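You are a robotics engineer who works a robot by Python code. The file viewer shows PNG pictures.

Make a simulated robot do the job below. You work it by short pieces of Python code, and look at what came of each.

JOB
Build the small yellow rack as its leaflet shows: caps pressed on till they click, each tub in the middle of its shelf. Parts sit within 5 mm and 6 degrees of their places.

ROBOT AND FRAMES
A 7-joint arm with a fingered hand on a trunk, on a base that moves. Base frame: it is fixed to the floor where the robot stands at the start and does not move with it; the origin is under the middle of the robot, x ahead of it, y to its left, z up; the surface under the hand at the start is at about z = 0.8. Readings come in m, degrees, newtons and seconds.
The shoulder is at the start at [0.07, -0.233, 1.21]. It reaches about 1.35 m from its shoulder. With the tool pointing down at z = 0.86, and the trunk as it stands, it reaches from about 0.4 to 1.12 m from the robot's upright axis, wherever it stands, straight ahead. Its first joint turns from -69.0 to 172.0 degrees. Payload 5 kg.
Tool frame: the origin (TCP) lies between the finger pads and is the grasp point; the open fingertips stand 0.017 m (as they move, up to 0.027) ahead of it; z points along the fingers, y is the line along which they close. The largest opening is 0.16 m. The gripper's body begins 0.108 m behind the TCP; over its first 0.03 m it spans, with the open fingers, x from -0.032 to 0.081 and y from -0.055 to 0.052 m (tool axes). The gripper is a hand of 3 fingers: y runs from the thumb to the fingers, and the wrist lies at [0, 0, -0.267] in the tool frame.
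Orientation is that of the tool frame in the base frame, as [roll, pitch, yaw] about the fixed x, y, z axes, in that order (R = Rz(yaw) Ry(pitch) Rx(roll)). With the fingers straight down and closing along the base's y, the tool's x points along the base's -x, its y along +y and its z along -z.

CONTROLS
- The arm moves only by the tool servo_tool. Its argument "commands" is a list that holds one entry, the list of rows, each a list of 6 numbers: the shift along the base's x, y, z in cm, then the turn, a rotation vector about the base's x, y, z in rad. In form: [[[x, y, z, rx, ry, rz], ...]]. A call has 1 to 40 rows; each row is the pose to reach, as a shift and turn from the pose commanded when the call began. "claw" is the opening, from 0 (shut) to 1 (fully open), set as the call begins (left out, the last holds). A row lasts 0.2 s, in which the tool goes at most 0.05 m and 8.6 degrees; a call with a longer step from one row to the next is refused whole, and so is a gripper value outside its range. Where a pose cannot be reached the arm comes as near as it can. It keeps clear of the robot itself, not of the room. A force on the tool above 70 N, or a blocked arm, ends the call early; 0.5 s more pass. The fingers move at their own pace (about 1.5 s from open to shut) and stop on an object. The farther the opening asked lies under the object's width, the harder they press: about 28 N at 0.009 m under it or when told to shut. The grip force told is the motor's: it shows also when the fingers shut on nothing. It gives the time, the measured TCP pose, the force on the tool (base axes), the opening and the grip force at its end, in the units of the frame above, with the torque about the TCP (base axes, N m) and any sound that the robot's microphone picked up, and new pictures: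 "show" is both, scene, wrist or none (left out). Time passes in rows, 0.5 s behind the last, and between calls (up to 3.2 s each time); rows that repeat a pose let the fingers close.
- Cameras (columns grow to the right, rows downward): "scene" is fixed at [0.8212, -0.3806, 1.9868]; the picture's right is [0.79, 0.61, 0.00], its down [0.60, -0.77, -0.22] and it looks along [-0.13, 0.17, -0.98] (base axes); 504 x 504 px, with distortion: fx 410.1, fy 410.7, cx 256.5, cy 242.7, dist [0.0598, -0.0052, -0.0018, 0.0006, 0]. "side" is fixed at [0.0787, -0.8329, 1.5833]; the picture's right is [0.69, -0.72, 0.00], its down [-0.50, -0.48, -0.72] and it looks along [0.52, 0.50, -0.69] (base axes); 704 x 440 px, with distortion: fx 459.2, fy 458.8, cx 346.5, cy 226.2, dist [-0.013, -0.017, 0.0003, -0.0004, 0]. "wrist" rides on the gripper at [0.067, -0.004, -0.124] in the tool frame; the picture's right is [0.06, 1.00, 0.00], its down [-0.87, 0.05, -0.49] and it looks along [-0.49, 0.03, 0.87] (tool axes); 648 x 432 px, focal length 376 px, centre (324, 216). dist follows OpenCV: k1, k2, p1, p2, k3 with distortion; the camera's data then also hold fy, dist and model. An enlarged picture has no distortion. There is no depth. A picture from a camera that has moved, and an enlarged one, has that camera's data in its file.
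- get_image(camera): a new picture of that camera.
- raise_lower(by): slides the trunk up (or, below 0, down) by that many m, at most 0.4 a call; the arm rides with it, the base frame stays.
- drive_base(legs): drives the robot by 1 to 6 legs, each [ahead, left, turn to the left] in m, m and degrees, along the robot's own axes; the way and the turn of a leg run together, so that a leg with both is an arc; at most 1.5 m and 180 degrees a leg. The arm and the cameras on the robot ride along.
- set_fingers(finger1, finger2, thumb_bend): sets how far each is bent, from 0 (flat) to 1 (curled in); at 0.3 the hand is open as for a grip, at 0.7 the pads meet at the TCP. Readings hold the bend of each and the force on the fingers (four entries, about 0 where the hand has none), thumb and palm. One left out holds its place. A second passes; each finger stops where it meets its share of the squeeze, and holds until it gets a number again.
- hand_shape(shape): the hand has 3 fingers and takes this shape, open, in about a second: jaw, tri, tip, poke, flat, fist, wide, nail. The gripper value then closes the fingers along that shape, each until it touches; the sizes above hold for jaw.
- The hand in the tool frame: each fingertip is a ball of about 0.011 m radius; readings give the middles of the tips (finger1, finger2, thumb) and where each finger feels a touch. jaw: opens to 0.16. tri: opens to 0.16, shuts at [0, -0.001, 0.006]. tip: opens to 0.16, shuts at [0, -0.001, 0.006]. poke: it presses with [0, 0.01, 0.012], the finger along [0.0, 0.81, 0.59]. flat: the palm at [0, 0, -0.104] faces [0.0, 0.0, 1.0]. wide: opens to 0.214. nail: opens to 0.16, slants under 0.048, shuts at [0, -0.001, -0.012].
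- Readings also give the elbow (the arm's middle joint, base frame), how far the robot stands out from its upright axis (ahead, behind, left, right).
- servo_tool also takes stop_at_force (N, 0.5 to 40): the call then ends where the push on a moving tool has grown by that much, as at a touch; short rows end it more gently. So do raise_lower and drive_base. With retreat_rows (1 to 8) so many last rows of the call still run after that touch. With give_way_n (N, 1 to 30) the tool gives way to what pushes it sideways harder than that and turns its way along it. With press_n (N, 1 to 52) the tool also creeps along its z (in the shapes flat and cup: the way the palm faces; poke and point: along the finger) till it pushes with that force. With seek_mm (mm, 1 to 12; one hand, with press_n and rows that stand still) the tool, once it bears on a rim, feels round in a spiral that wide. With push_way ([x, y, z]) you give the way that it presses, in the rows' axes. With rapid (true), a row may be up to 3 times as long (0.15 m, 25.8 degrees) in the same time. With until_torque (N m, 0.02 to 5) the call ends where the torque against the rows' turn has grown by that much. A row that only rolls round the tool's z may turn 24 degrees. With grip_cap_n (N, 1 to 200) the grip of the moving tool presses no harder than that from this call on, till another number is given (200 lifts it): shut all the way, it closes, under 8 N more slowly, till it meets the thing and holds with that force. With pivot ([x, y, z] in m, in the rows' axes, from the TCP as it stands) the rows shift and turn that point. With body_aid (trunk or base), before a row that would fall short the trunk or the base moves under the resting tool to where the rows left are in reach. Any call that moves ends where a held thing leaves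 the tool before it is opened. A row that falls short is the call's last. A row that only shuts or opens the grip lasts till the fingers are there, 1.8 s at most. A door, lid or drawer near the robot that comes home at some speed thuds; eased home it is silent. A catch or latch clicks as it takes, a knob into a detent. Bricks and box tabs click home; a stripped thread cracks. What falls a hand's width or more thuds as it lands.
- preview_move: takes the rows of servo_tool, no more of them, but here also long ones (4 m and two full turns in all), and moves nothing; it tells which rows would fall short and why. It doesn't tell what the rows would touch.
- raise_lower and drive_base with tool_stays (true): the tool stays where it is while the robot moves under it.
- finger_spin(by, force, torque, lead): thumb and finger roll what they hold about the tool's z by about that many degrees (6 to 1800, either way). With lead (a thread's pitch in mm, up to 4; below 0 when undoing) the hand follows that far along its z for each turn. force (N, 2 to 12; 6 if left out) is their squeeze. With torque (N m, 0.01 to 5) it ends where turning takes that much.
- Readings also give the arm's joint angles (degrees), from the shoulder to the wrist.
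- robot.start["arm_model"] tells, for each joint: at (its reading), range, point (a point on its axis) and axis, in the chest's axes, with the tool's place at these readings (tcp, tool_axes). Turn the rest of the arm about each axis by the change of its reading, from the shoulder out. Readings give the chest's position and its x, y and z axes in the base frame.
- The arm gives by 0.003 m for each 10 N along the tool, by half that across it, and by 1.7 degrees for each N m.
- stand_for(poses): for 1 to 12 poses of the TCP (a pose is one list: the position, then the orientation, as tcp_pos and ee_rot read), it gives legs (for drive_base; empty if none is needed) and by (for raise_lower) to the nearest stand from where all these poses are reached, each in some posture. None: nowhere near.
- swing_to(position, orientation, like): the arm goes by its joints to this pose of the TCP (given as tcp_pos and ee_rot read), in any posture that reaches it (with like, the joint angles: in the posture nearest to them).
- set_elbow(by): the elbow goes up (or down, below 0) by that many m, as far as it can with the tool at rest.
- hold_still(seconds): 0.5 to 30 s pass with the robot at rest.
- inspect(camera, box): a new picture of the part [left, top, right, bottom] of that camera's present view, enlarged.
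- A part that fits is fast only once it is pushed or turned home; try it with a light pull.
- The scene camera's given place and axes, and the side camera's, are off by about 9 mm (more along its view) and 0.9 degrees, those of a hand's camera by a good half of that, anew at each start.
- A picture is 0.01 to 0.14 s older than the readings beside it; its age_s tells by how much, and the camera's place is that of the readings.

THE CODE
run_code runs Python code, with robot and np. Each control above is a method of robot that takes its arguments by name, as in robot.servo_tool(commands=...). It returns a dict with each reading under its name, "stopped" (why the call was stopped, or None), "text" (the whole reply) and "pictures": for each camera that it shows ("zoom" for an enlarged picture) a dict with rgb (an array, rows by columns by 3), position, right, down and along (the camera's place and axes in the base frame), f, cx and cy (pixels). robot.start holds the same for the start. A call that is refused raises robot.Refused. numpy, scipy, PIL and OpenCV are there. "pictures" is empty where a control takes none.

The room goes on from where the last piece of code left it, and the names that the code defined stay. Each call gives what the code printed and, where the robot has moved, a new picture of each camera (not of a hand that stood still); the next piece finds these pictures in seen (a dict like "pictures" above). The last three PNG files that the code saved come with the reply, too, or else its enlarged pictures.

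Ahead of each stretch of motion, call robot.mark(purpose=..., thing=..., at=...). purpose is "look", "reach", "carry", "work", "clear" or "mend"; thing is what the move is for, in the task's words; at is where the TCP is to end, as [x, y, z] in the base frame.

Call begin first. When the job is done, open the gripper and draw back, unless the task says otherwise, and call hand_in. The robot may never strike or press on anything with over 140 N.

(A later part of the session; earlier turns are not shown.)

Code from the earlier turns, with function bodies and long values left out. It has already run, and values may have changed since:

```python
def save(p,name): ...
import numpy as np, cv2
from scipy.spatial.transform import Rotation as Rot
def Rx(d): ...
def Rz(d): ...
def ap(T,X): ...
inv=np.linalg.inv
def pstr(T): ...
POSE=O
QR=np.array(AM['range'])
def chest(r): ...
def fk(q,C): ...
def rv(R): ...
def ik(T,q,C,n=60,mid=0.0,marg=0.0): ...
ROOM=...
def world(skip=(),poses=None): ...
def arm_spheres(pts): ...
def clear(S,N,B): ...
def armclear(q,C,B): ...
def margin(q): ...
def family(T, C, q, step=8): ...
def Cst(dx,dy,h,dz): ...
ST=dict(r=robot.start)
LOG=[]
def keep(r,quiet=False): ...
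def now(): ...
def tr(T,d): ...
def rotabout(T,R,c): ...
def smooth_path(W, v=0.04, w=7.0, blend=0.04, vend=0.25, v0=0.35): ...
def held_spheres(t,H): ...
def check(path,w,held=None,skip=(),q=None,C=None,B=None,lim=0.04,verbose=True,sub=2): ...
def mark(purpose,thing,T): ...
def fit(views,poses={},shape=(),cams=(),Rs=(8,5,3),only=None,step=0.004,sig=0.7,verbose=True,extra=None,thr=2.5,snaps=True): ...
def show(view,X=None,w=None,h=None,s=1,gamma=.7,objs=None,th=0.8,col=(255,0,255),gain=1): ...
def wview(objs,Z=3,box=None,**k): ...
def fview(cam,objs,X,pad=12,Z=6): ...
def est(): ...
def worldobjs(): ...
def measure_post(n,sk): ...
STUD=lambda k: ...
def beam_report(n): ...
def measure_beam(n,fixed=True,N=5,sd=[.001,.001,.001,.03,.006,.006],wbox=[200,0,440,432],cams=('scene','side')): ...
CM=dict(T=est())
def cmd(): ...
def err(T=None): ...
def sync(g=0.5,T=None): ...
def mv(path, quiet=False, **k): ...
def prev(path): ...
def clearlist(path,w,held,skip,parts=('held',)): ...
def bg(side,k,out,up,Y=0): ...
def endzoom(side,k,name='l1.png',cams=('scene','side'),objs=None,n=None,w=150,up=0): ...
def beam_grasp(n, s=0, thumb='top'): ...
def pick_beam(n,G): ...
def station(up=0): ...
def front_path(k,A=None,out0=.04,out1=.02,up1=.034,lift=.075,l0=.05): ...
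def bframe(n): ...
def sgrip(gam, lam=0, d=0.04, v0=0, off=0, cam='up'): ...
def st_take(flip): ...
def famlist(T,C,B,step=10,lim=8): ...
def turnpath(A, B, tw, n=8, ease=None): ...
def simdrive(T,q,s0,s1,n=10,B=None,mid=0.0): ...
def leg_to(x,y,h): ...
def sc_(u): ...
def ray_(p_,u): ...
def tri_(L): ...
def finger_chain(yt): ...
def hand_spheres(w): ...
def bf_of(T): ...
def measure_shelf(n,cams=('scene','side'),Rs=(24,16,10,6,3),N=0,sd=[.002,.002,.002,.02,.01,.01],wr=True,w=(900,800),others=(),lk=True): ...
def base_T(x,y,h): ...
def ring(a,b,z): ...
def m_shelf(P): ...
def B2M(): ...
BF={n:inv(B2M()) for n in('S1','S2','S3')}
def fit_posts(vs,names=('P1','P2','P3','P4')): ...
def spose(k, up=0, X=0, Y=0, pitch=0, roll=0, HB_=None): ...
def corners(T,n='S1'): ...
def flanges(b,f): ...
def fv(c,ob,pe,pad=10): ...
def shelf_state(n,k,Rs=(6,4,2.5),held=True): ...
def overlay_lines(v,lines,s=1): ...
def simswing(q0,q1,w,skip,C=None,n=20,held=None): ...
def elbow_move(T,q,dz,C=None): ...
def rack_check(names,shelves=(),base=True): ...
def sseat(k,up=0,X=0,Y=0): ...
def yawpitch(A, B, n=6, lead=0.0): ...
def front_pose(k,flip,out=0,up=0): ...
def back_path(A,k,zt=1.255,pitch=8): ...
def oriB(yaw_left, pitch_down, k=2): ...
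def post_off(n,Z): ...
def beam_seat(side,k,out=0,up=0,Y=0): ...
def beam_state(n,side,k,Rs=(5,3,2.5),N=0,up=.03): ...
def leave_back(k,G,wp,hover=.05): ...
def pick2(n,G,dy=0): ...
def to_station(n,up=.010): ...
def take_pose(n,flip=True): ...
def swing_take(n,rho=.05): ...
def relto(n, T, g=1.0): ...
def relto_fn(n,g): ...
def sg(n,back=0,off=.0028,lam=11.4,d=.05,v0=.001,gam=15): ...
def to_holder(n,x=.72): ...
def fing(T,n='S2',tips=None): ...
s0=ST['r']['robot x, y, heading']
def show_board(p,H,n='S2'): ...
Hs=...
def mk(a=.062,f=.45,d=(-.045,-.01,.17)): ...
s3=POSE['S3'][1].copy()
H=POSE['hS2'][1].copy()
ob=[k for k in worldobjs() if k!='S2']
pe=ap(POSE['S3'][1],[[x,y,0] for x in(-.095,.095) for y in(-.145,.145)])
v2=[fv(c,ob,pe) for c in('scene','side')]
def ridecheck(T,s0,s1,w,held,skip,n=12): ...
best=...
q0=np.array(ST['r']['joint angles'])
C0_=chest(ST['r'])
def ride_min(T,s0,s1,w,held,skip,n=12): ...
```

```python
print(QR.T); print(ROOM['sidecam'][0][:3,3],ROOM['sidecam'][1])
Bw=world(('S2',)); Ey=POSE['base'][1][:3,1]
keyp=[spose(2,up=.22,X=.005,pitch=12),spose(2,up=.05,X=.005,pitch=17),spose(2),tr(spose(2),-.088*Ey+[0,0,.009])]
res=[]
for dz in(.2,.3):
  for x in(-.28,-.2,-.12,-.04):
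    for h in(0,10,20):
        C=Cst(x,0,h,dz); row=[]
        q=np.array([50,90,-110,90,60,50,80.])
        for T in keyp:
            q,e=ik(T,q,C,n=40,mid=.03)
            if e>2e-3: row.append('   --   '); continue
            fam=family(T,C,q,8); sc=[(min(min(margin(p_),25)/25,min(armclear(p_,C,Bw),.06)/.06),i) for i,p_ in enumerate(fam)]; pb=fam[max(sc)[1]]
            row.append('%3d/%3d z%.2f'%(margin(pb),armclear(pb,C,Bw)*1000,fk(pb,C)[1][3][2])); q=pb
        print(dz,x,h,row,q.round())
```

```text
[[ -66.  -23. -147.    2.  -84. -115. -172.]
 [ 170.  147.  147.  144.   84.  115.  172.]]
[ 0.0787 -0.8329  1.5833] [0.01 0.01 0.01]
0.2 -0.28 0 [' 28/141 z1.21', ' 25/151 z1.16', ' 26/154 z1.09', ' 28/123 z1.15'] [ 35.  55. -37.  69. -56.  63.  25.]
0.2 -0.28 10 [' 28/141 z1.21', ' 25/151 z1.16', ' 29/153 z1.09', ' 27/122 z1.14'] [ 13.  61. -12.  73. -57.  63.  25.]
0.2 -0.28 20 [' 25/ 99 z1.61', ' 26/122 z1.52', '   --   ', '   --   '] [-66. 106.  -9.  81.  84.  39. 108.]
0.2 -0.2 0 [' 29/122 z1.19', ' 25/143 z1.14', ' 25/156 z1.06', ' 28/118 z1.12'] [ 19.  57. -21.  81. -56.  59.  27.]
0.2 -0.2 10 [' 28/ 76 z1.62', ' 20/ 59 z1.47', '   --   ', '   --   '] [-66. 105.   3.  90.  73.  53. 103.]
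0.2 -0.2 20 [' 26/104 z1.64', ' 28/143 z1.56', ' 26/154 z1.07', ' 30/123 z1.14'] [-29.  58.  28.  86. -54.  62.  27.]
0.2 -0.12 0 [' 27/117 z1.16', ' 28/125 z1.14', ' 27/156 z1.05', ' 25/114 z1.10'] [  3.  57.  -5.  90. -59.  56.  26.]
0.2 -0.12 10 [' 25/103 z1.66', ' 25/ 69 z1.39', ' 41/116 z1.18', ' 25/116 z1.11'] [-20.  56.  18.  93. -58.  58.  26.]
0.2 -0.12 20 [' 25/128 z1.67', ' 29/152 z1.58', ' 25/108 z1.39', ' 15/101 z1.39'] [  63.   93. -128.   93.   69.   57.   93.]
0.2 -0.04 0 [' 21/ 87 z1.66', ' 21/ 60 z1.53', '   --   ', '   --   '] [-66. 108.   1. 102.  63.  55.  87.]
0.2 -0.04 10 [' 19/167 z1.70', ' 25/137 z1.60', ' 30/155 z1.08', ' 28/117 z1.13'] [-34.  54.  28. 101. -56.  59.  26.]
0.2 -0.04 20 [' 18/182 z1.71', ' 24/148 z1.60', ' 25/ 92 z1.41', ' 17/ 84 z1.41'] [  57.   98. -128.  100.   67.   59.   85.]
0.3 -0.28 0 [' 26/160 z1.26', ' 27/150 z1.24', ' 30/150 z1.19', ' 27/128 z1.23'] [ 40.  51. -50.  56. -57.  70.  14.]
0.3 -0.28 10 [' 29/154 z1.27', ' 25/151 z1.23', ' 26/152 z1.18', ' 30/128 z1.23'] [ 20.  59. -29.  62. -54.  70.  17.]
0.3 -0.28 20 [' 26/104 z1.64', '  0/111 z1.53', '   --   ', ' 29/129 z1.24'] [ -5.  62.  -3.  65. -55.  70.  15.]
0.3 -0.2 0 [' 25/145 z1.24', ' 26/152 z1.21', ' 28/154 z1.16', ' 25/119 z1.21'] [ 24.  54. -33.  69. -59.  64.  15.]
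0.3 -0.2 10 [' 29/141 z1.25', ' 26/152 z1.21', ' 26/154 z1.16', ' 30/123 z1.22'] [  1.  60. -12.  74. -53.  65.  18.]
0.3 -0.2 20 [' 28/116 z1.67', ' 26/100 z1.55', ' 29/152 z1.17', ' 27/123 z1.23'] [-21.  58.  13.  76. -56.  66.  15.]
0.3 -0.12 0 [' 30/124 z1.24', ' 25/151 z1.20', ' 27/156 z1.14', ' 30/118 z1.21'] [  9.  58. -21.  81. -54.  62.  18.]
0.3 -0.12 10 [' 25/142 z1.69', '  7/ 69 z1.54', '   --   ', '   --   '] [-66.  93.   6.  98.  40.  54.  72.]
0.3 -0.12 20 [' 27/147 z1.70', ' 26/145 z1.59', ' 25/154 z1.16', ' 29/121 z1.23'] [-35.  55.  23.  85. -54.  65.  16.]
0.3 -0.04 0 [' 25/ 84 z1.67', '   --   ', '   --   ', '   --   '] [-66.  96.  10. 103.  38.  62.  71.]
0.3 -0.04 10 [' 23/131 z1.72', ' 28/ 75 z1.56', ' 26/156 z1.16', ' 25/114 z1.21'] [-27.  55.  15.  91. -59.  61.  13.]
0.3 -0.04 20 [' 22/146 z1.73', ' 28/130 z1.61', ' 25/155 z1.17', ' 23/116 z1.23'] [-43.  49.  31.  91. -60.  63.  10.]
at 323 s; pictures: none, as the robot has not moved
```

```python
q,e=simdrive(now(),q0,(*s0,.30),(-.28,0,0,.30),B=Bw); C=Cst(-.28,0,0,.30)
Tov=spose(2,up=.235,X=.005,pitch=12)
W=[now(),Tov,spose(2,up=.05,X=.005,pitch=17),spose(2,up=.012),spose(2),tr(spose(2),-.088*Ey+[0,0,.009])]
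p=smooth_path(W,v=.04,w=7,blend=.01); qs=check(p,0,q=q,C=C,lim=.0)
for x in qs[::2]: print(x.round(),fk(x,C)[1][3].round(2),int(margin(x)))
p=smooth_path(W[:2],v=.04,w=7,blend=.01); qs=check(p,0,held=('shelf',H),skip=('S2',),q=q,C=C,lim=.07)
```

```text
[ 57. 103. -94. 114.  16.  53.  67.] [ 0.56 -0.56  1.55] {'wrist': (147, 'back'), 'fore': (149, 'P3')}
[ 58.  95. -89. 109.   9.  55.  66.] [ 0.53 -0.57  1.52] {'wrist': (147, 'back'), 'fore': (142, 'P3')}
[ 60.  87. -85. 103.   1.  56.  65.] [ 0.5  -0.57  1.48] {'wrist': (148, 'back'), 'fore': (136, 'P3')}
[ 64.  78. -83.  97.  -7.  58.  62.] [ 0.48 -0.56  1.45] {'wrist': (149, 'back'), 'fore': (127, 'P3')}
[ 68.  69. -84.  90. -13.  61.  59.] [ 0.45 -0.55  1.42] {'wrist': (149, 'back'), 'fore': (123, 'P3')}
[ 72.  60. -86.  83. -17.  64.  57.] [ 0.43 -0.53  1.41] {'fore': (122, 'P3')}
[ 76.  50. -89.  74. -20.  68.  55.] [ 0.41 -0.5   1.41] {'fore': (125, 'P3')}
[ 79.  40. -92.  64. -21.  73.  54.] [ 0.39 -0.46  1.42] {'fore': (130, 'P3')}
[ 81.  28. -96.  52. -21.  79.  53.] [ 0.36 -0.41  1.42] {'fore': (138, 'P3')}
[  81.   14. -100.   34.  -19.   88.   55.] [ 0.33 -0.34  1.42] {}
rows 22 ikbad [] margin 30 q7 51.0 62.0 qend [ 43.  57. -70.  64.  -3.  73.  56.] {'wrist': '65mm P3@5', 'flange': '65mm P3@6'}
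[ 81.  19. -98.  41. -20.  84.  54.] [ 0.33 -0.38  1.42] 30
[ 80.  31. -93.  57. -23.  73.  53.] [ 0.28 -0.49  1.42] 41
[ 76.  42. -87.  69. -25.  65.  54.] [ 0.22 -0.58  1.41] 50
[ 73.  51. -82.  79. -24.  58.  56.] [ 0.15 -0.65  1.4 ] 56
[ 68.  60. -78.  86. -22.  54.  59.] [ 0.08 -0.7   1.4 ] 57
[ 64.  68. -74.  92. -18.  50.  62.] [ 0.01 -0.74  1.41] 52
[ 61.  67. -77.  90. -18.  50.  57.] [ 0.01 -0.74  1.39] 54
[ 59.  64. -80.  86. -17.  50.  52.] [ 0.03 -0.72  1.37] 58
[ 50.  60. -76.  78.  -9.  57.  53.] [ 0.03 -0.7   1.31] 57
[ 42.  55. -71.  70.  -2.  67.  56.] [ 0.03 -0.67  1.26] 47
[ 42.  57. -70.  66.  -3.  72.  56.] [ 0.03 -0.68  1.27] 42
rows 12 ikbad [] margin 30 q7 53.0 62.0 qend [ 63.  69. -74.  92. -18.  50.  62.] {'wrist': '66mm P3@5', 'finger': '49mm P4@4', 'tip': '52mm P4@4', 'palm': '50mm P3@7', 'flange': '66mm P3@6', 'held': '63mm P2@9'}
at 323 s; pictures: none, as the robot has not moved
```

```python
r=keep(robot.drive_base(legs=[leg_to(-.275,0,0)],tool_stays=True),True)
print(r['stopped'],r['robot x, y, heading'],r['joint angles'],r['elbow'],r['finger forces'],pstr(now()),r['wrist_force'])
CM['T']=now()
vs=measure_shelf('S2',Rs=(10,6,3),lk=False,w=(1100,900))
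H=POSE['hS2'][1].copy(); HB=H@BF['S2']
Tov=spose(2,up=.235,X=.005,pitch=12)
W=[now(),Tov,spose(2,up=.05,X=.005,pitch=17),spose(2,up=.012),spose(2),tr(spose(2),-.088*Ey+[0,0,.009])]
p=smooth_path(W,v=.04,w=7,blend=.01); qs=check(p,0,lim=.0)
p=smooth_path(W[:2],v=.04,w=7,blend=.01); qs=check(p,0,held=('shelf',H),skip=('S2',),lim=.07)
```

```text
None [-0.2697, -0.0044, 0.2] [81.4, 17.8, -98.3, 41.2, -19.1, 84.4, 54.3] [0.341, -0.3637, 1.4218] [0.9, 5.4, 0.0, 0.1, 8.0, 0.0] [0.7242 0.0449 1.2436] [  95.4    3.3 -159.7] [1.0, -0.2, -1.0]
fit  wr:10/0.51 sc:44/0.55 si:0/0.00
board in hand [-0.0119  0.0206 -0.0437] [104.41  -3.57  90.83]  est-now [ 1.  -0.9 -0.6]
rows 22 ikbad [] margin 33 q7 50.0 62.0 qend [ 39.  59. -69.  68.   4.  71.  59.] {'flange': '65mm P3@6', 'wrist': '64mm P3@5'}
rows 13 ikbad [] margin 33 q7 53.0 62.0 qend [ 62.  72. -74.  96. -14.  48.  62.] {'flange': '65mm P3@7', 'wrist': '64mm P3@6', 'finger': '50mm P4@4', 'tip': '54mm P4@5', 'palm': '50mm P3@7', 'held': '63mm P2@10'}
at 330 s; pictures: scene, wrist, side, l1.png
```

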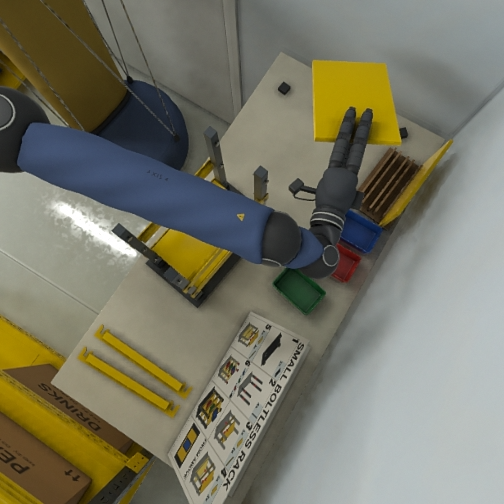

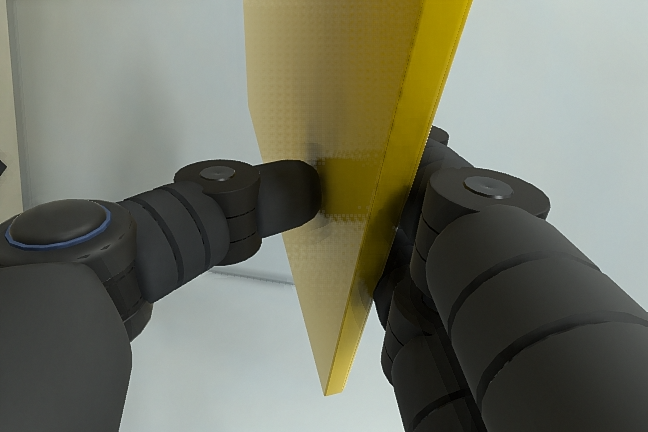

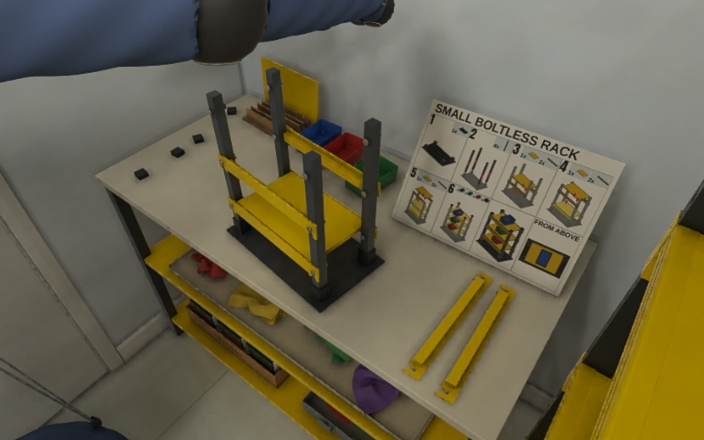

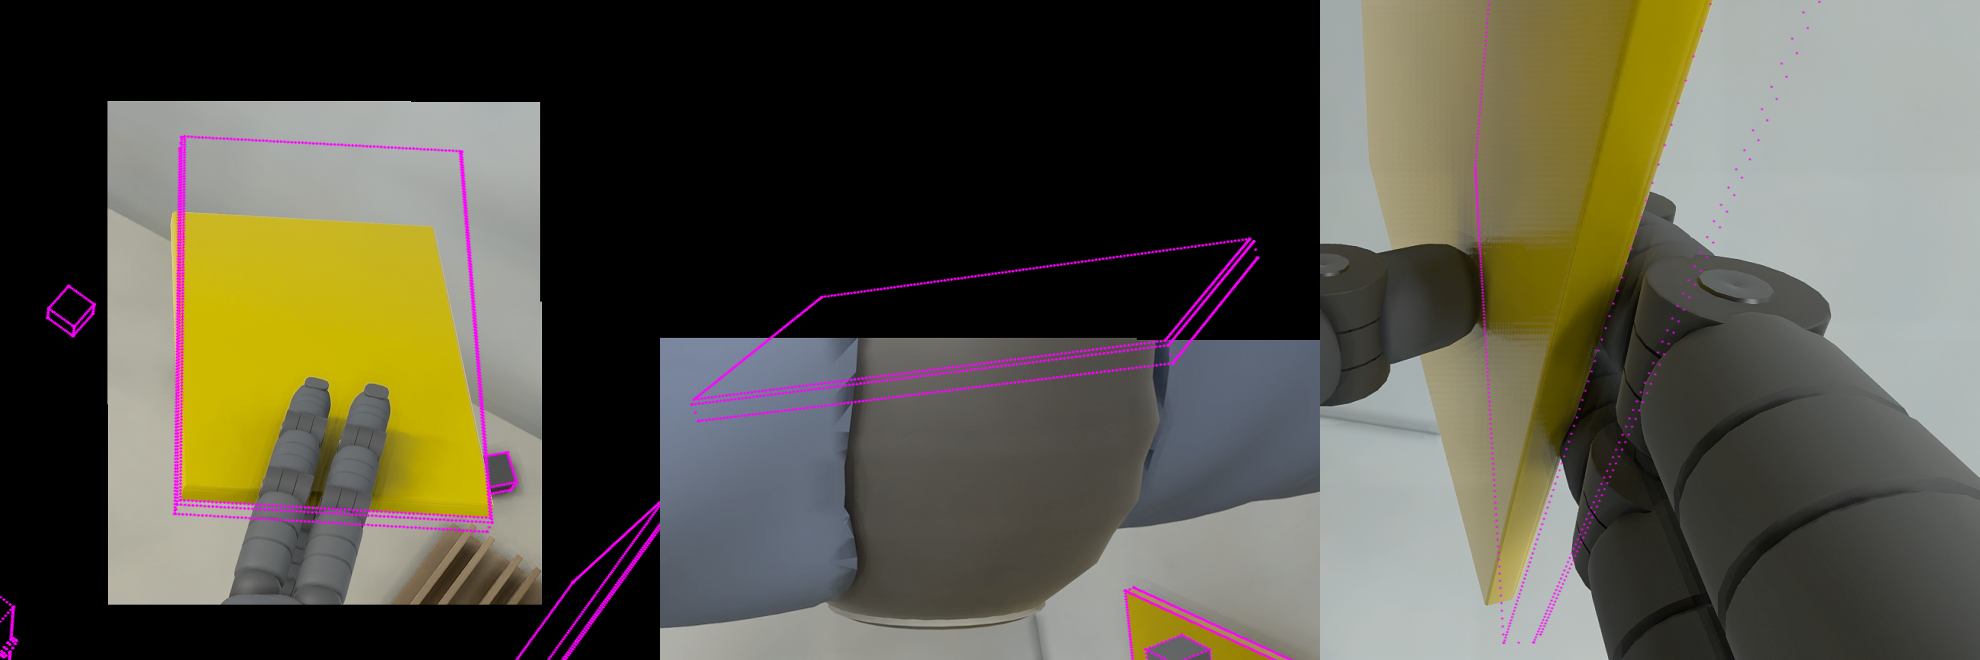

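```python
for r_ in LOG[-3:]: print(r_['time_s'],r_['shape'],r_['bend'],r_['fingertips'],r_['finger forces'],r_.get('touch'),r_['width'],r_['grip_force'],r_['wrist_force'],r_['torque'])
print(ST['r']['text'])
ob=[k for k in worldobjs() if k!='S2']+['hS2']
h0=POSE['hS2'][1].copy(); best=None
for a in(10,15,20):
  for dy in(-.006,-.012):
    POSE['hS2'][1]=tr(rotabout(h0,Rx(a),[0,.02,0]),[0,dy,0]); f=fit([vs[0],vs[1]],{'hS2':'full'},only=['hS2'],Rs=(24,16,10,6,3),verbose=False); e=np.concatenate(f['r']); sc=(np.abs(e)<.8).sum()
    print(a,dy,sc,pstr(POSE['hS2'][1]@BF['S2']))
    if best is None or sc>best[0]: best=(sc,POSE['hS2'][1].copy())
POSE['hS2'][1]=best[1]; pe=ap(now()@best[1],[0,0,0])
save(np.hstack([show(vs[1],pe,1100,1100,.8)[:860,:860],show(vs[0])[:860,300:1200]]),'l1.png')
```

```text
318.9 fingers [0.56, 0.56, 0.79] [[0.0152, 0.0291, 0.0204], [-0.0152, 0.0281, 0.0202], [-0.0008, 0.003, -0.0051]] [10.1, 7.2, 0.0, 0.1, 18.6, 0.0] [[0.0169, 0.0273, -0.0532], [-0.0147, 0.019, 0.0179], [0.0005, 0.0122, -0.0041]] 0.0241 17.7 [-2.2, 0.4, 0.4] [0.03, 0.15, 0.14]
322.6 fingers [0.55, 0.54, 0.82] [[0.0154, 0.0307, 0.0195], [-0.0148, 0.0327, 0.0196], [-0.0002, 0.0058, -0.0059]] [9.1, 9.2, 0.0, 0.0, 20.6, 0.0] [[0.0153, 0.0253, -0.0522], [-0.015, 0.0264, -0.0463], [-0.0009, 0.0138, -0.0058]] 0.0244 19.4 [-0.6, -0.2, -2.6] [-0.17, -0.09, 0.0]
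330.3 fingers [0.59, 0.56, 0.69] [[0.015, 0.0214, 0.0197], [-0.015, 0.0277, 0.0198], [0.0007, -0.0081, -0.0004]] [0.9, 5.4, 0.0, 0.1, 8.0, 0.0] [[0.015, 0.0218, -0.0357], [-0.0148, 0.0212, -0.0284], [0.0002, 0.0008, 0.002]] 0.0239 7.5 [1.0, -0.2, -1.0] [-0.17, -0.13, 0.03]
time_s: 330.3
tcp_pos: [0.7242, 0.0449, 1.2436]
ee_rot: [95.4, 3.3, -159.7]
wrist_force: [1.0, -0.2, -1.0]
torque: [-0.17, -0.13, 0.03]
width: 0.0239
grip_force: 7.5
shape: fingers
bend: [0.59, 0.56, 0.69]
finger forces: [0.9, 5.4, 0.0, 0.1, 8.0, 0.0]
fingertips: [[0.015, 0.0214, 0.0197], [-0.015, 0.0277, 0.0198], [0.0007, -0.0081, -0.0004]]
touch: [[0.015, 0.0218, -0.0357], [-0.0148, 0.0212, -0.0284], [0.0002, 0.0008, 0.002]]
joint angles: [81.4, 17.8, -98.3, 41.2, -19.1, 84.4, 54.3]
elbow: [0.341, -0.3637, 1.4218]
trunk travel left (down, up): [-0.899, 0.041]
robot x, y, heading: [-0.2697, -0.0044, 0.2]
stands out: [1.147, 0.28, 0.28, 0.46]
chest position: [-0.26, -0.0031, 1.507]
chest axes: [[1.0, 0.0068, -0.0062], [-0.0068, 1.0, 0.0032], [0.0062, -0.0031, 1.0]]
10 -0.006 91 [-0.0154  0.0191 -0.0425] [105.42 -14.85  88.7 ]
10 -0.012 80 [-0.0131  0.0147 -0.04  ] [105.12 -14.46  88.2 ]
15 -0.006 89 [-0.0112  0.022  -0.0367] [104.97 -16.53  87.85]
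15 -0.012 80 [-0.0136  0.0194 -0.0434] [105.16 -14.78  88.33]
20 -0.006 105 [-0.0109  0.0221 -0.0354] [105.   -16.73  87.54]
20 -0.012 37 [-0.013   0.0228 -0.0381] [105.44 -17.09  89.59]
at 330 s; pictures: l1.png
```

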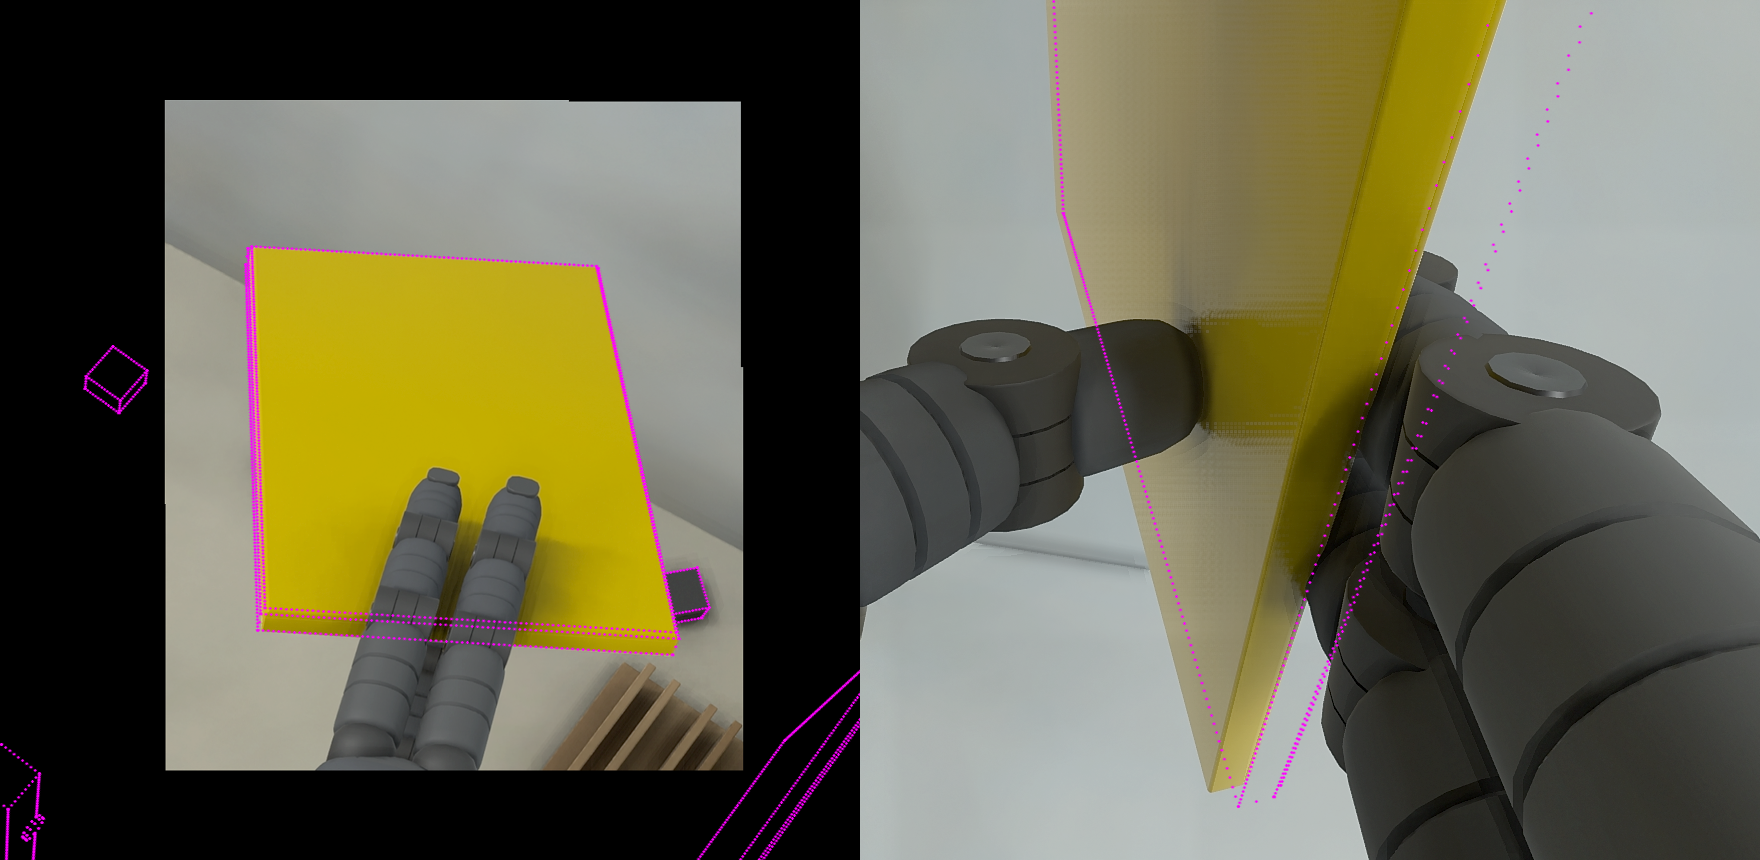

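```python
mark('mend','shelf for level 2',now())
r=keep(robot.set_fingers(thumb_bend=.84),True); print(r['time_s'],r['fingertips'],r['bend'],r['finger forces'],r.get('touch'),r['wrist_force'],r['torque'],pstr(now()))
print('S1 history')
for r_ in LOG:
    if r_.get('shape')=='fingers': print(r_['time_s'],r_['bend'],r_['finger forces'],r_['fingertips'][2],[None if t is None else t[2] for t in (r_.get('touch') or [])])
```

```text
331.1 [[0.0154, 0.0241, 0.0191], [-0.0145, 0.0262, 0.0208], [-0.0002, -0.0012, -0.002]] [0.58, 0.57, 0.75] [5.3, 6.1, 0.0, 0.1, 13.8, 0.1] [[0.0146, 0.0209, -0.026], [-0.0146, 0.0212, -0.0244], [0.0001, 0.0085, -0.0012]] [0.0, 0.1, -2.5] [-0.19, -0.13, -0.02] [0.7243 0.0453 1.2434] [  95.4    3.3 -159.7]
S1 history
189.7 [0.13, 0.13, 0.74] [0.1, 0.0, 0.1, 0.1, 0.0, 0.1] [-0.0002, -0.0026, 0.0004] []
191.9 [0.62, 0.61, 0.33] [0.0, 0.1, 0.0, 0.0, 0.0, 0.0] [-0.0002, 0.0041, 0.0073] []
193.2 [0.62, 0.62, 0.38] [0.1, 0.0, 0.1, 0.0, 0.0, 0.0] [0.0001, -0.0424, 0.0069] []
196.2 [0.62, 0.62, 0.58] [0.0, 0.1, 0.1, 0.0, 0.0, 0.0] [0.0003, -0.0318, 0.0005] []
198.5 [0.62, 0.62, 0.58] [0.1, 0.0, 0.1, 0.0, 0.0, 0.1] [0.0003, -0.0318, 0.0005] []
199.8 [0.58, 0.58, 0.73] [10.6, 6.2, 0.1, 0.1, 18.7, 0.1] [-0.0005, -0.0003, -0.0025] [-0.0513, -0.0211, -0.0017]
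201.3 [0.57, 0.57, 0.79] [10.8, 7.5, 0.0, 0.0, 19.5, 0.1] [0.0001, 0.0001, -0.0038] [-0.0506, -0.046, -0.0037]
203.5 [0.56, 0.56, 0.8] [9.6, 8.1, 0.0, 0.0, 17.9, 0.0] [0.0002, 0.0031, -0.0058] [0.0187, -0.049, -0.005]
206.8 [0.56, 0.55, 0.78] [7.8, 11.3, 0.1, 0.0, 21.4, 0.1] [-0.0008, 0.0027, -0.0069] [0.0194, -0.0495, -0.006]
209.2 [0.56, 0.55, 0.78] [7.6, 10.8, 0.0, 0.0, 20.8, 0.0] [-0.0008, 0.0027, -0.0069] [0.0184, -0.0505, -0.0053]
213.6 [0.56, 0.55, 0.79] [9.4, 12.9, 0.1, 0.0, 24.6, 0.0] [-0.0005, 0.0036, -0.0053] [0.0194, -0.05, -0.0064]
216.8 [0.56, 0.55, 0.8] [7.8, 11.1, 0.0, 0.0, 21.2, 0.0] [0.0, 0.0036, -0.0073] [0.0183, -0.0505, -0.0048]
218.7 [0.55, 0.55, 0.78] [11.2, 16.0, 0.0, 0.1, 23.2, 0.0] [-0.0002, 0.0043, -0.0078] [0.0191, -0.0499, -0.0067]
220.0 [0.46, 0.46, 0.68] [0.1, 0.0, 0.1, 0.1, 0.0, 0.0] [0.0002, -0.015, 0.0043] []
222.1 [0.53, 0.53, 0.69] [0.0, 0.0, 0.0, 0.0, 0.0, 0.1] [-0.0008, -0.0161, 0.0049] []
304.9 [0.6, 0.6, 0.31] [0.0, 0.0, 0.0, 0.0, 0.0, 0.1] [-0.0001, -0.0167, 0.0157] []
312.5 [0.61, 0.6, 0.58] [0.0, 0.1, 0.0, 0.0, 0.0, 0.0] [-0.0003, -0.0305, 0.0003] []
315.1 [0.61, 0.6, 0.58] [0.1, 0.1, 0.0, 0.0, 0.0, 0.1] [-0.0003, -0.0305, 0.0003] []
317.6 [0.61, 0.6, 0.58] [0.3, 1.3, 0.0, 0.0, 0.0, 0.0] [-0.0003, -0.0305, 0.0003] [None, 0.0185, None]
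318.9 [0.56, 0.56, 0.79] [10.1, 7.2, 0.0, 0.1, 18.6, 0.0] [-0.0008, 0.003, -0.0051] [-0.0532, 0.0179, -0.0041]
322.6 [0.55, 0.54, 0.82] [9.1, 9.2, 0.0, 0.0, 20.6, 0.0] [-0.0002, 0.0058, -0.0059] [-0.0522, -0.0463, -0.0058]
330.3 [0.59, 0.56, 0.69] [0.9, 5.4, 0.0, 0.1, 8.0, 0.0] [0.0007, -0.0081, -0.0004] [-0.0357, -0.0284, 0.002]
331.1 [0.58, 0.57, 0.75] [5.3, 6.1, 0.0, 0.1, 13.8, 0.1] [-0.0002, -0.0012, -0.002] [-0.026, -0.0244, -0.0012]
at 331 s; pictures: scene, wrist, side
```

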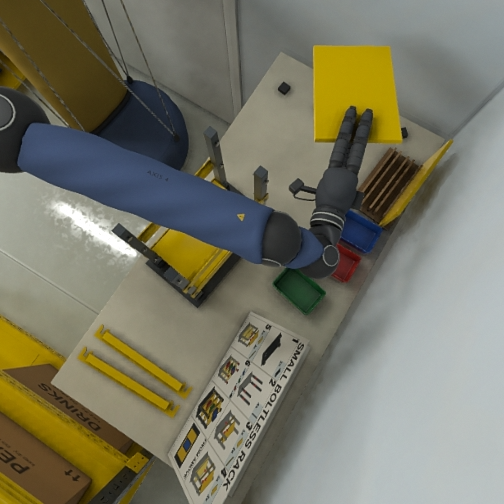

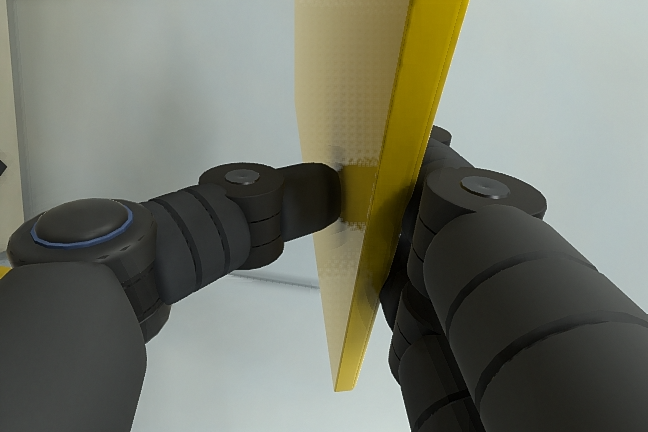

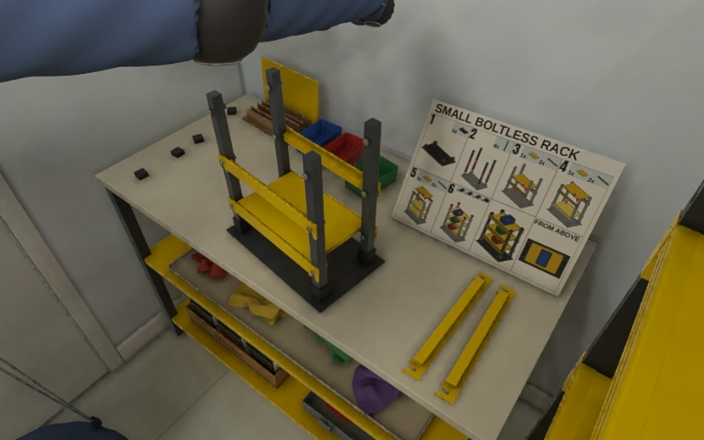

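```python
g=robot.get_image(camera='wrist'); print({k:v for k,v in g.items() if k!='pictures'})
pe=ap(now()@POSE['hS2'][1],[[x,y,0] for x in(-.085,.085) for y in(-.135,.155)])
vsc=fview('scene',ob,pe,pad=20); vw=wview(ob,Z=2); vw['balls']=[]
tp=np.array(ST['r']['fingertips']); vw['balls']=[(ap(now(),np.array([t[0],.041*np.sign(t[1]+.003 if i<2 else -1),-.105])*(1-s)+t*s),.016) for i,t in enumerate(tp[:2]) for s in np.linspace(.2,1,9)]+[(ap(now(),tp[2]+[0,-d,0]),.016) for d in(0,.015,.03,.045)]
best=None
for a in(3,6,9):
  for dz in(.015,.022):
    POSE['hS2'][1]=tr(rotabout(h0,Rx(a),[0,.02,0]),[0,-.006,dz]); f=fit([vw,vsc],{'hS2':'full'},only=['hS2'],Rs=(24,16,10,6,3),verbose=False); e=np.concatenate(f['r']); sc=(np.abs(e)<.8).sum()
    print(a,dz,sc,pstr(POSE['hS2'][1]@BF['S2']))
    if best is None or sc>best[0]: best=(sc,POSE['hS2'][1].copy())
POSE['hS2'][1]=best[1]; pc=ap(now()@best[1],[0,0,0])
Bi=inv(best[1]@BF['S2']); print('tips in the board frame',(ap(Bi,tp)*1000).round(1).tolist(),'touch',(ap(Bi,ST['r']['touch'])*1000).round(1).tolist())
save(np.hstack([show(vsc,pc,1100,1100,.8)[:860,:860],show(vw)[:860,300:1200]]),'l1.png')
```

```text
{'stopped': None, 'text': 'taken', 'taken': ''}
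3 0.015 131 [-0.0119  0.0174 -0.0315] [105.62  -7.79  87.65]
3 0.022 128 [-0.0119  0.0174 -0.0315] [105.63  -7.79  87.65]
6 0.015 126 [-0.0119  0.0174 -0.0315] [105.63  -7.79  87.65]
6 0.022 127 [-0.0119  0.0174 -0.0315] [105.63  -7.79  87.65]
9 0.015 123 [-0.0119  0.0175 -0.0313] [105.66  -7.83  87.7 ]
9 0.022 114 [-0.0114  0.0178 -0.0304] [105.58  -8.27  87.7 ]
tips in the board frame [[14.6, 54.6, 12.8], [15.7, 48.0, -16.5], [-13.9, 33.9, 3.4]] touch [[5.3, 11.8, 24.0], [4.6, 5.6, -4.5], [-4.2, 33.4, 3.5]]
at 331 s; pictures: l1.png
```

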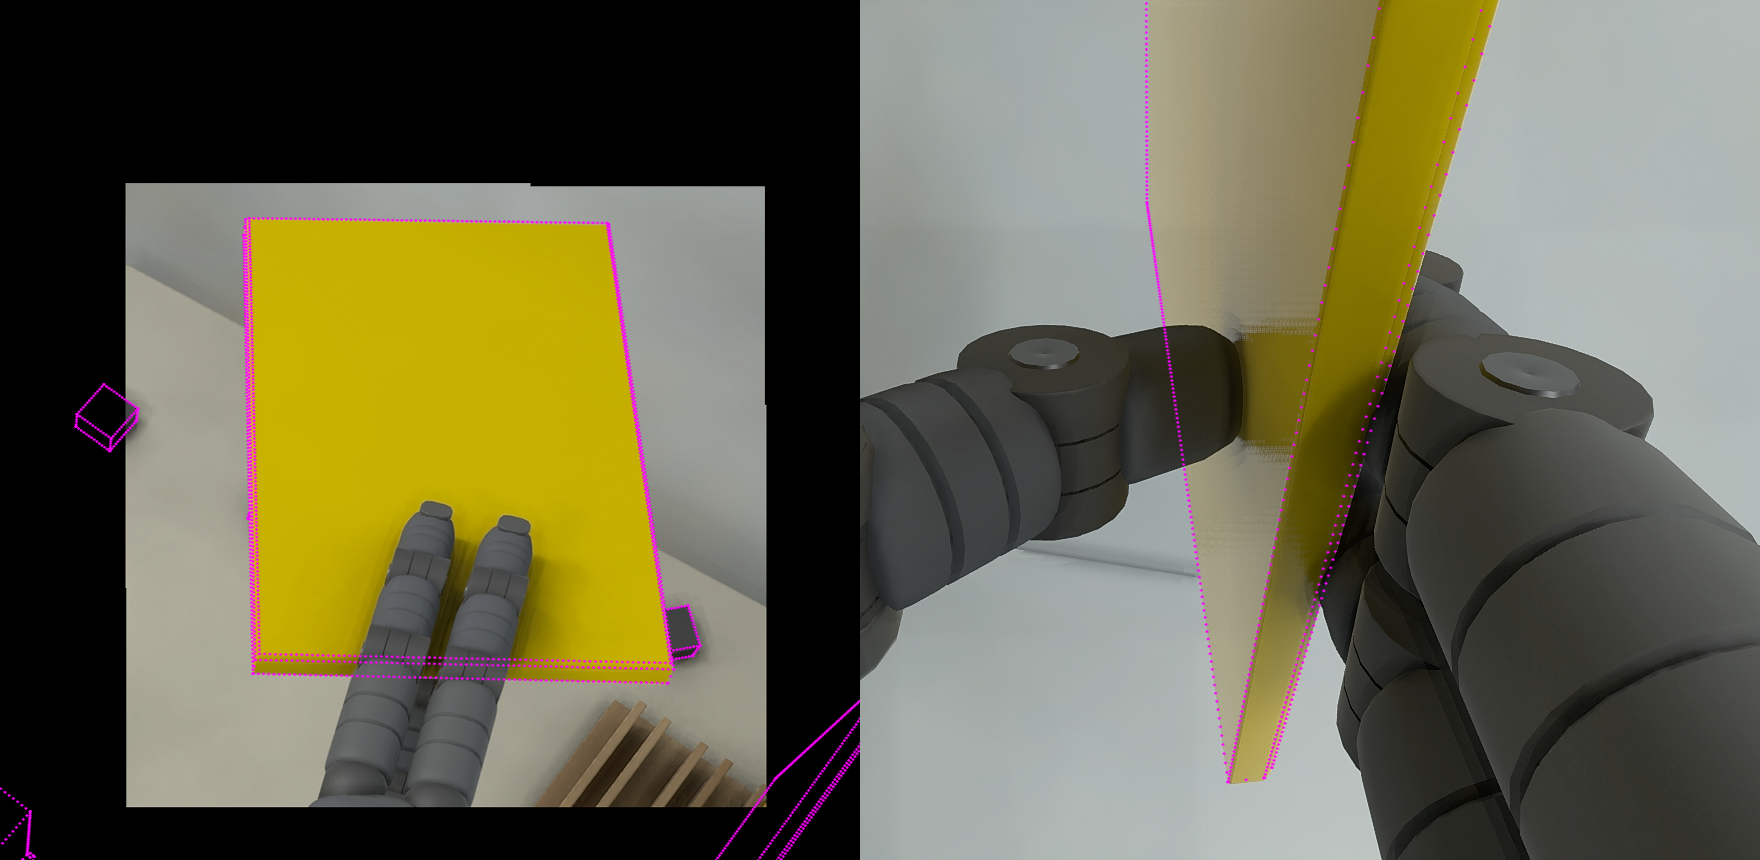

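```python
H=POSE['hS2'][1].copy(); HB=H@BF['S2']
Tov=spose(2,up=.24,X=.005,pitch=10)
W=[cmd(),Tov,spose(2,up=.05,X=.005,pitch=15),spose(2,up=.012),spose(2),tr(spose(2),-.075*Ey+[0,0,.009])]
p=smooth_path(W,v=.04,w=7,blend=.01); qs=check(p,0,lim=.0)
p=smooth_path(W[:2],v=.038,w=7,blend=.01); qs=check(p,0,held=('shelf',H),skip=('S2',),lim=.07); print(pstr(Tov))
mark('carry','shelf for level 2',spose(2))
if prev(p):
    r=mv(p); print(r['bend'],r['fingertips'],r['finger forces'],r['elbow'])
```

```text
rows 22 ikbad [] margin 33 q7 54.0 67.0 qend [ 34.  58. -62.  68.   5.  72.  63.] {'flange': '57mm P3@6', 'wrist': '53mm P3@5'}
rows 13 ikbad [] margin 33 q7 54.0 68.0 qend [ 53.  72. -65.  96.  -8.  50.  68.] {'flange': '57mm P3@7', 'wrist': '54mm P3@5', 'finger': '51mm P4@4', 'tip': '57mm P4@4', 'palm': '44mm P3@7', 'held': '69mm P2@10'}
[ 0.542  -0.3361  1.2711] [ 91.84   0.33 162.95]
preview: every row is in reach
t 334.2 stop None | tcp [0.5403, -0.3336, 1.2691] err [-1.7  2.5 -2. ] [-0.27  0.01  0.05] F [0.6, 0.8, -3.6] M [-0.18, -0.02, 0.03] w 0.0209 g 13.8 q [55, 72, -69, 96, -6, 49, 69] {'touch': [[0.0148, 0.0202, -0.025], [-0.0161, 0.0218, -0.0237], [0.0018, 0.0078, -0.0008]]}
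[0.58, 0.57, 0.74] [[0.0154, 0.0241, 0.0191], [-0.0145, 0.0262, 0.0208], [-0.0002, -0.0012, -0.002]] [5.4, 6.4, 0.0, 0.1, 14.0, 0.0] [-0.0127, -0.7566, 1.4046]
at 334 s; pictures: scene, wrist, side
```

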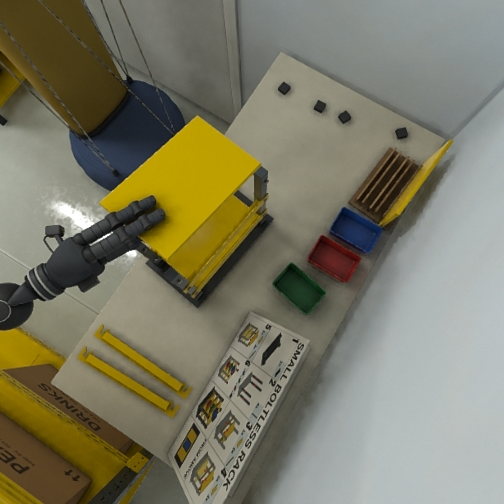

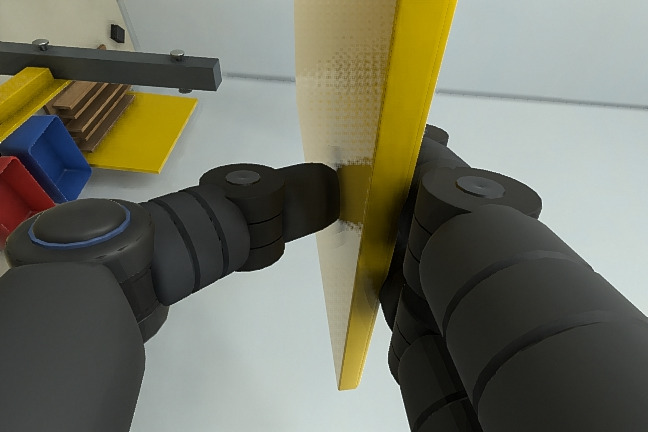

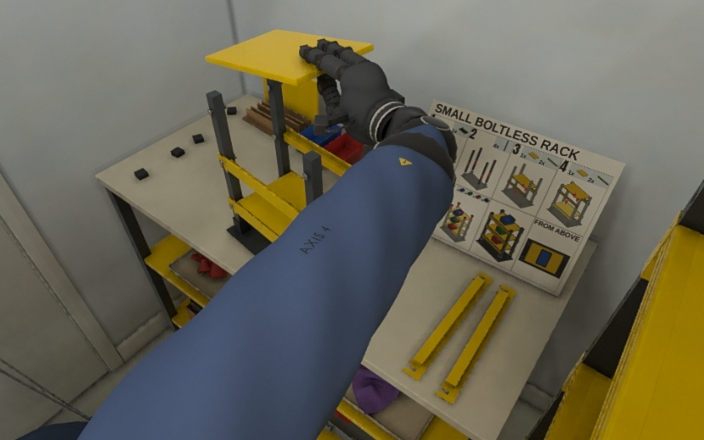

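```python
vs=measure_shelf('S2',Rs=(8,5,3),w=(1200,1100))
H=POSE['hS2'][1].copy(); HB=H@BF['S2']
print('est-cmd',((est()[:3,3]-cmd()[:3,3])*1000).round(1),np.degrees(rv(est()[:3,:3]@cmd()[:3,:3].T)).round(2))
W=[cmd(),spose(2,up=.20,X=.004,pitch=15),spose(2,up=.058,X=.004,pitch=15)]
p=smooth_path(W,v=.022,w=4,blend=.015); qs=check(p,0,held=('shelf',H),skip=('S2',),lim=.05); clearlist(p,0,('shelf',H),('S2',))
print(corners(p[-1],'S2'))
```

```text
fit  wr:320/0.20
snap [-1.532  -1.2245  0.6616] [-0.039  -0.0725  0.0618]
fit  wr:38/0.17 sc:139/0.36 si:130/0.24
board in hand [-0.0115  0.0173 -0.0327] [106.09  -7.26  86.34]  est-now [ 0.  -0.9  1.3]
est-cmd [-1.7  1.5 -0.7] [-0.22  0.    0.02]
rows 10 ikbad [] margin 48 q7 57.0 67.0 qend [ 50.  66. -74.  87.  -8.  50.  57.] {'finger': '8mm P1s2@9', 'tip': '42mm P3s2@8', 'palm': '35mm P1@9', 'cam': '32mm P1@9', 'flange': '76mm P1@9', 'held': '6mm P1@6'}
0:held/P2 56  1:held/P2 29  2:held/P2 9  3:held/P2 6  4:held/P2 6  5:held/P2 6  6:held/P1 6  7:held/P1 6  8:held/P1 6  9:held/P1 6
[[ -76.1 -123.6  313.3]
 [ -76.1  121.3  247.6]
 [  84.1 -123.6  313.3]
 [  84.1  121.3  247.6]
 [ -76.1 -121.5  321. ]
 [ -76.1  123.4  255.4]
 [  84.1 -121.5  321. ]
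 [  84.1  123.4  255.4]]
at 334 s; pictures: l1.png
```

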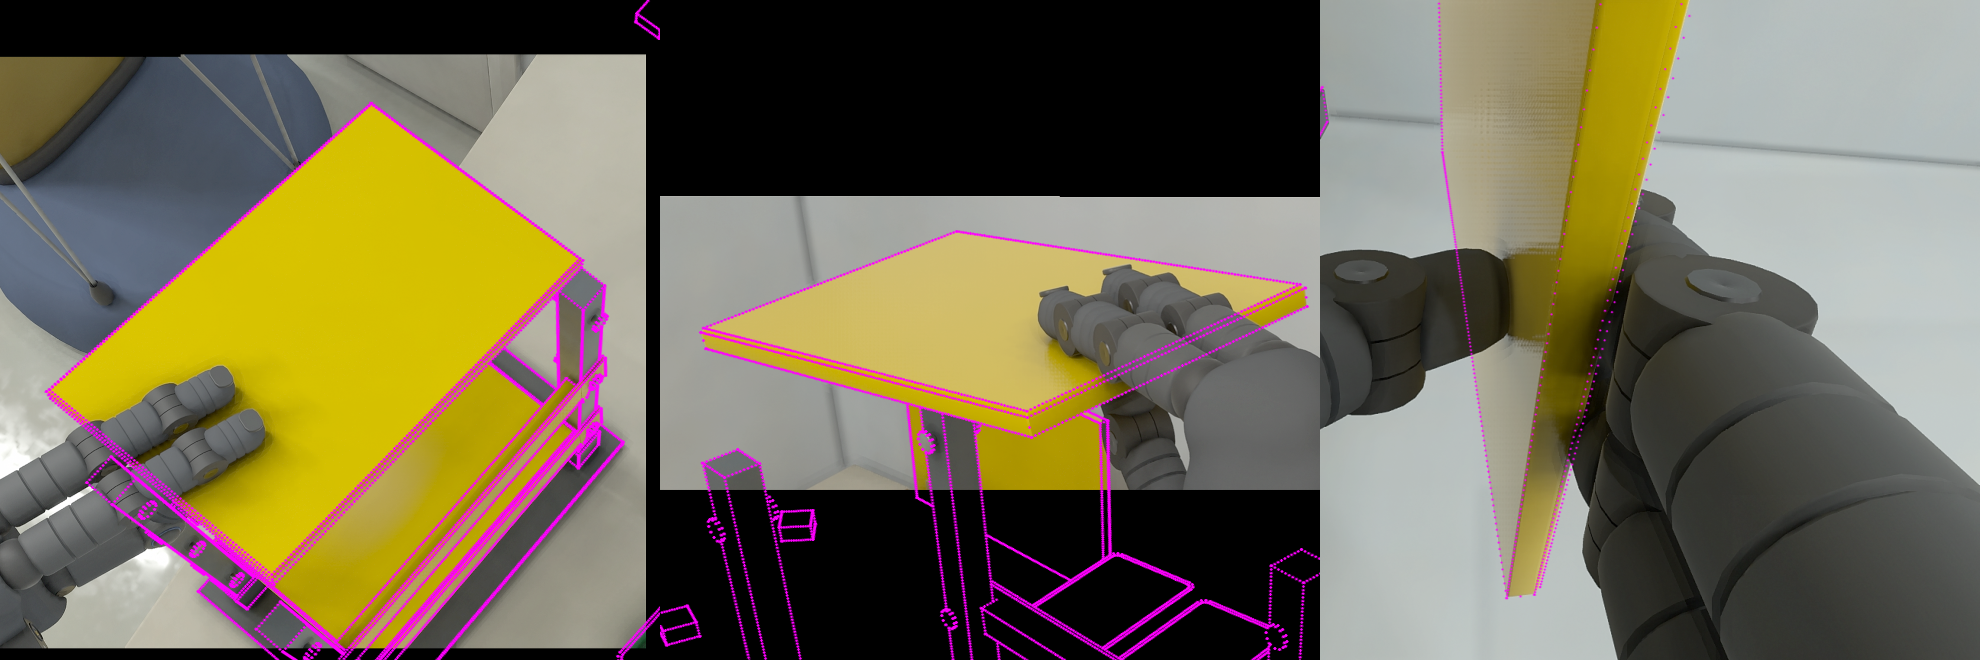

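```python
W=[cmd(),spose(2,up=.205,X=.005,pitch=17),spose(2,up=.058,X=.005,pitch=17)]
p=smooth_path(W,v=.02,w=4,blend=.015); qs=check(p,0,held=('shelf',H),skip=('S2',),lim=.02)
r=mv(p); print(r['bend'],r['fingertips'],r['finger forces'])
vs=shelf_state('S2',2)
```

```text
rows 11 ikbad [] margin 48 q7 55.0 67.0 qend [ 51.  66. -75.  88. -10.  48.  55.] {'finger': '8mm P1s2@10', 'flange': '75mm P1@10', 'held': '7mm P1@7'}
t 336.7 stop None | tcp [0.5432, -0.332, 1.0963] err [ 0.5  1.9 -3.9] [-0.07  0.17  0.18] F [-0.2, 0.3, -2.1] M [-0.23, -0.03, 0.0] w 0.0211 g 12.7 q [53, 67, -78, 89, -8, 48, 57] {'touch': [[0.0147, 0.0193, -0.0241], [-0.0158, 0.0217, -0.0239], [0.0011, 0.0076, -0.0008]]}
[0.58, 0.57, 0.74] [[0.0154, 0.0241, 0.0191], [-0.0145, 0.0262, 0.0208], [-0.0002, -0.0012, -0.002]] [5.2, 6.6, 0.1, 0.0, 14.0, 0.0]
fit  wr:58/0.50
snap [-0.1509  0.3316 -0.7717] [0.1129 0.0343 0.1052]
fit  sc:141/0.30 si:115/0.19 wr:21/0.60
[[ -74.5 -121.9   93.1]
 [ -75.5  120.7   19.3]
 [  85.6 -121.2   93.1]
 [  84.6  121.4   19.3]]
in hand [-0.0111  0.0173 -0.0325] [106.11  -7.13  86.29] est-cmd [ 0.8  0.6 -2.9]
at 337 s; pictures: scene, wrist, side, l1.png
```

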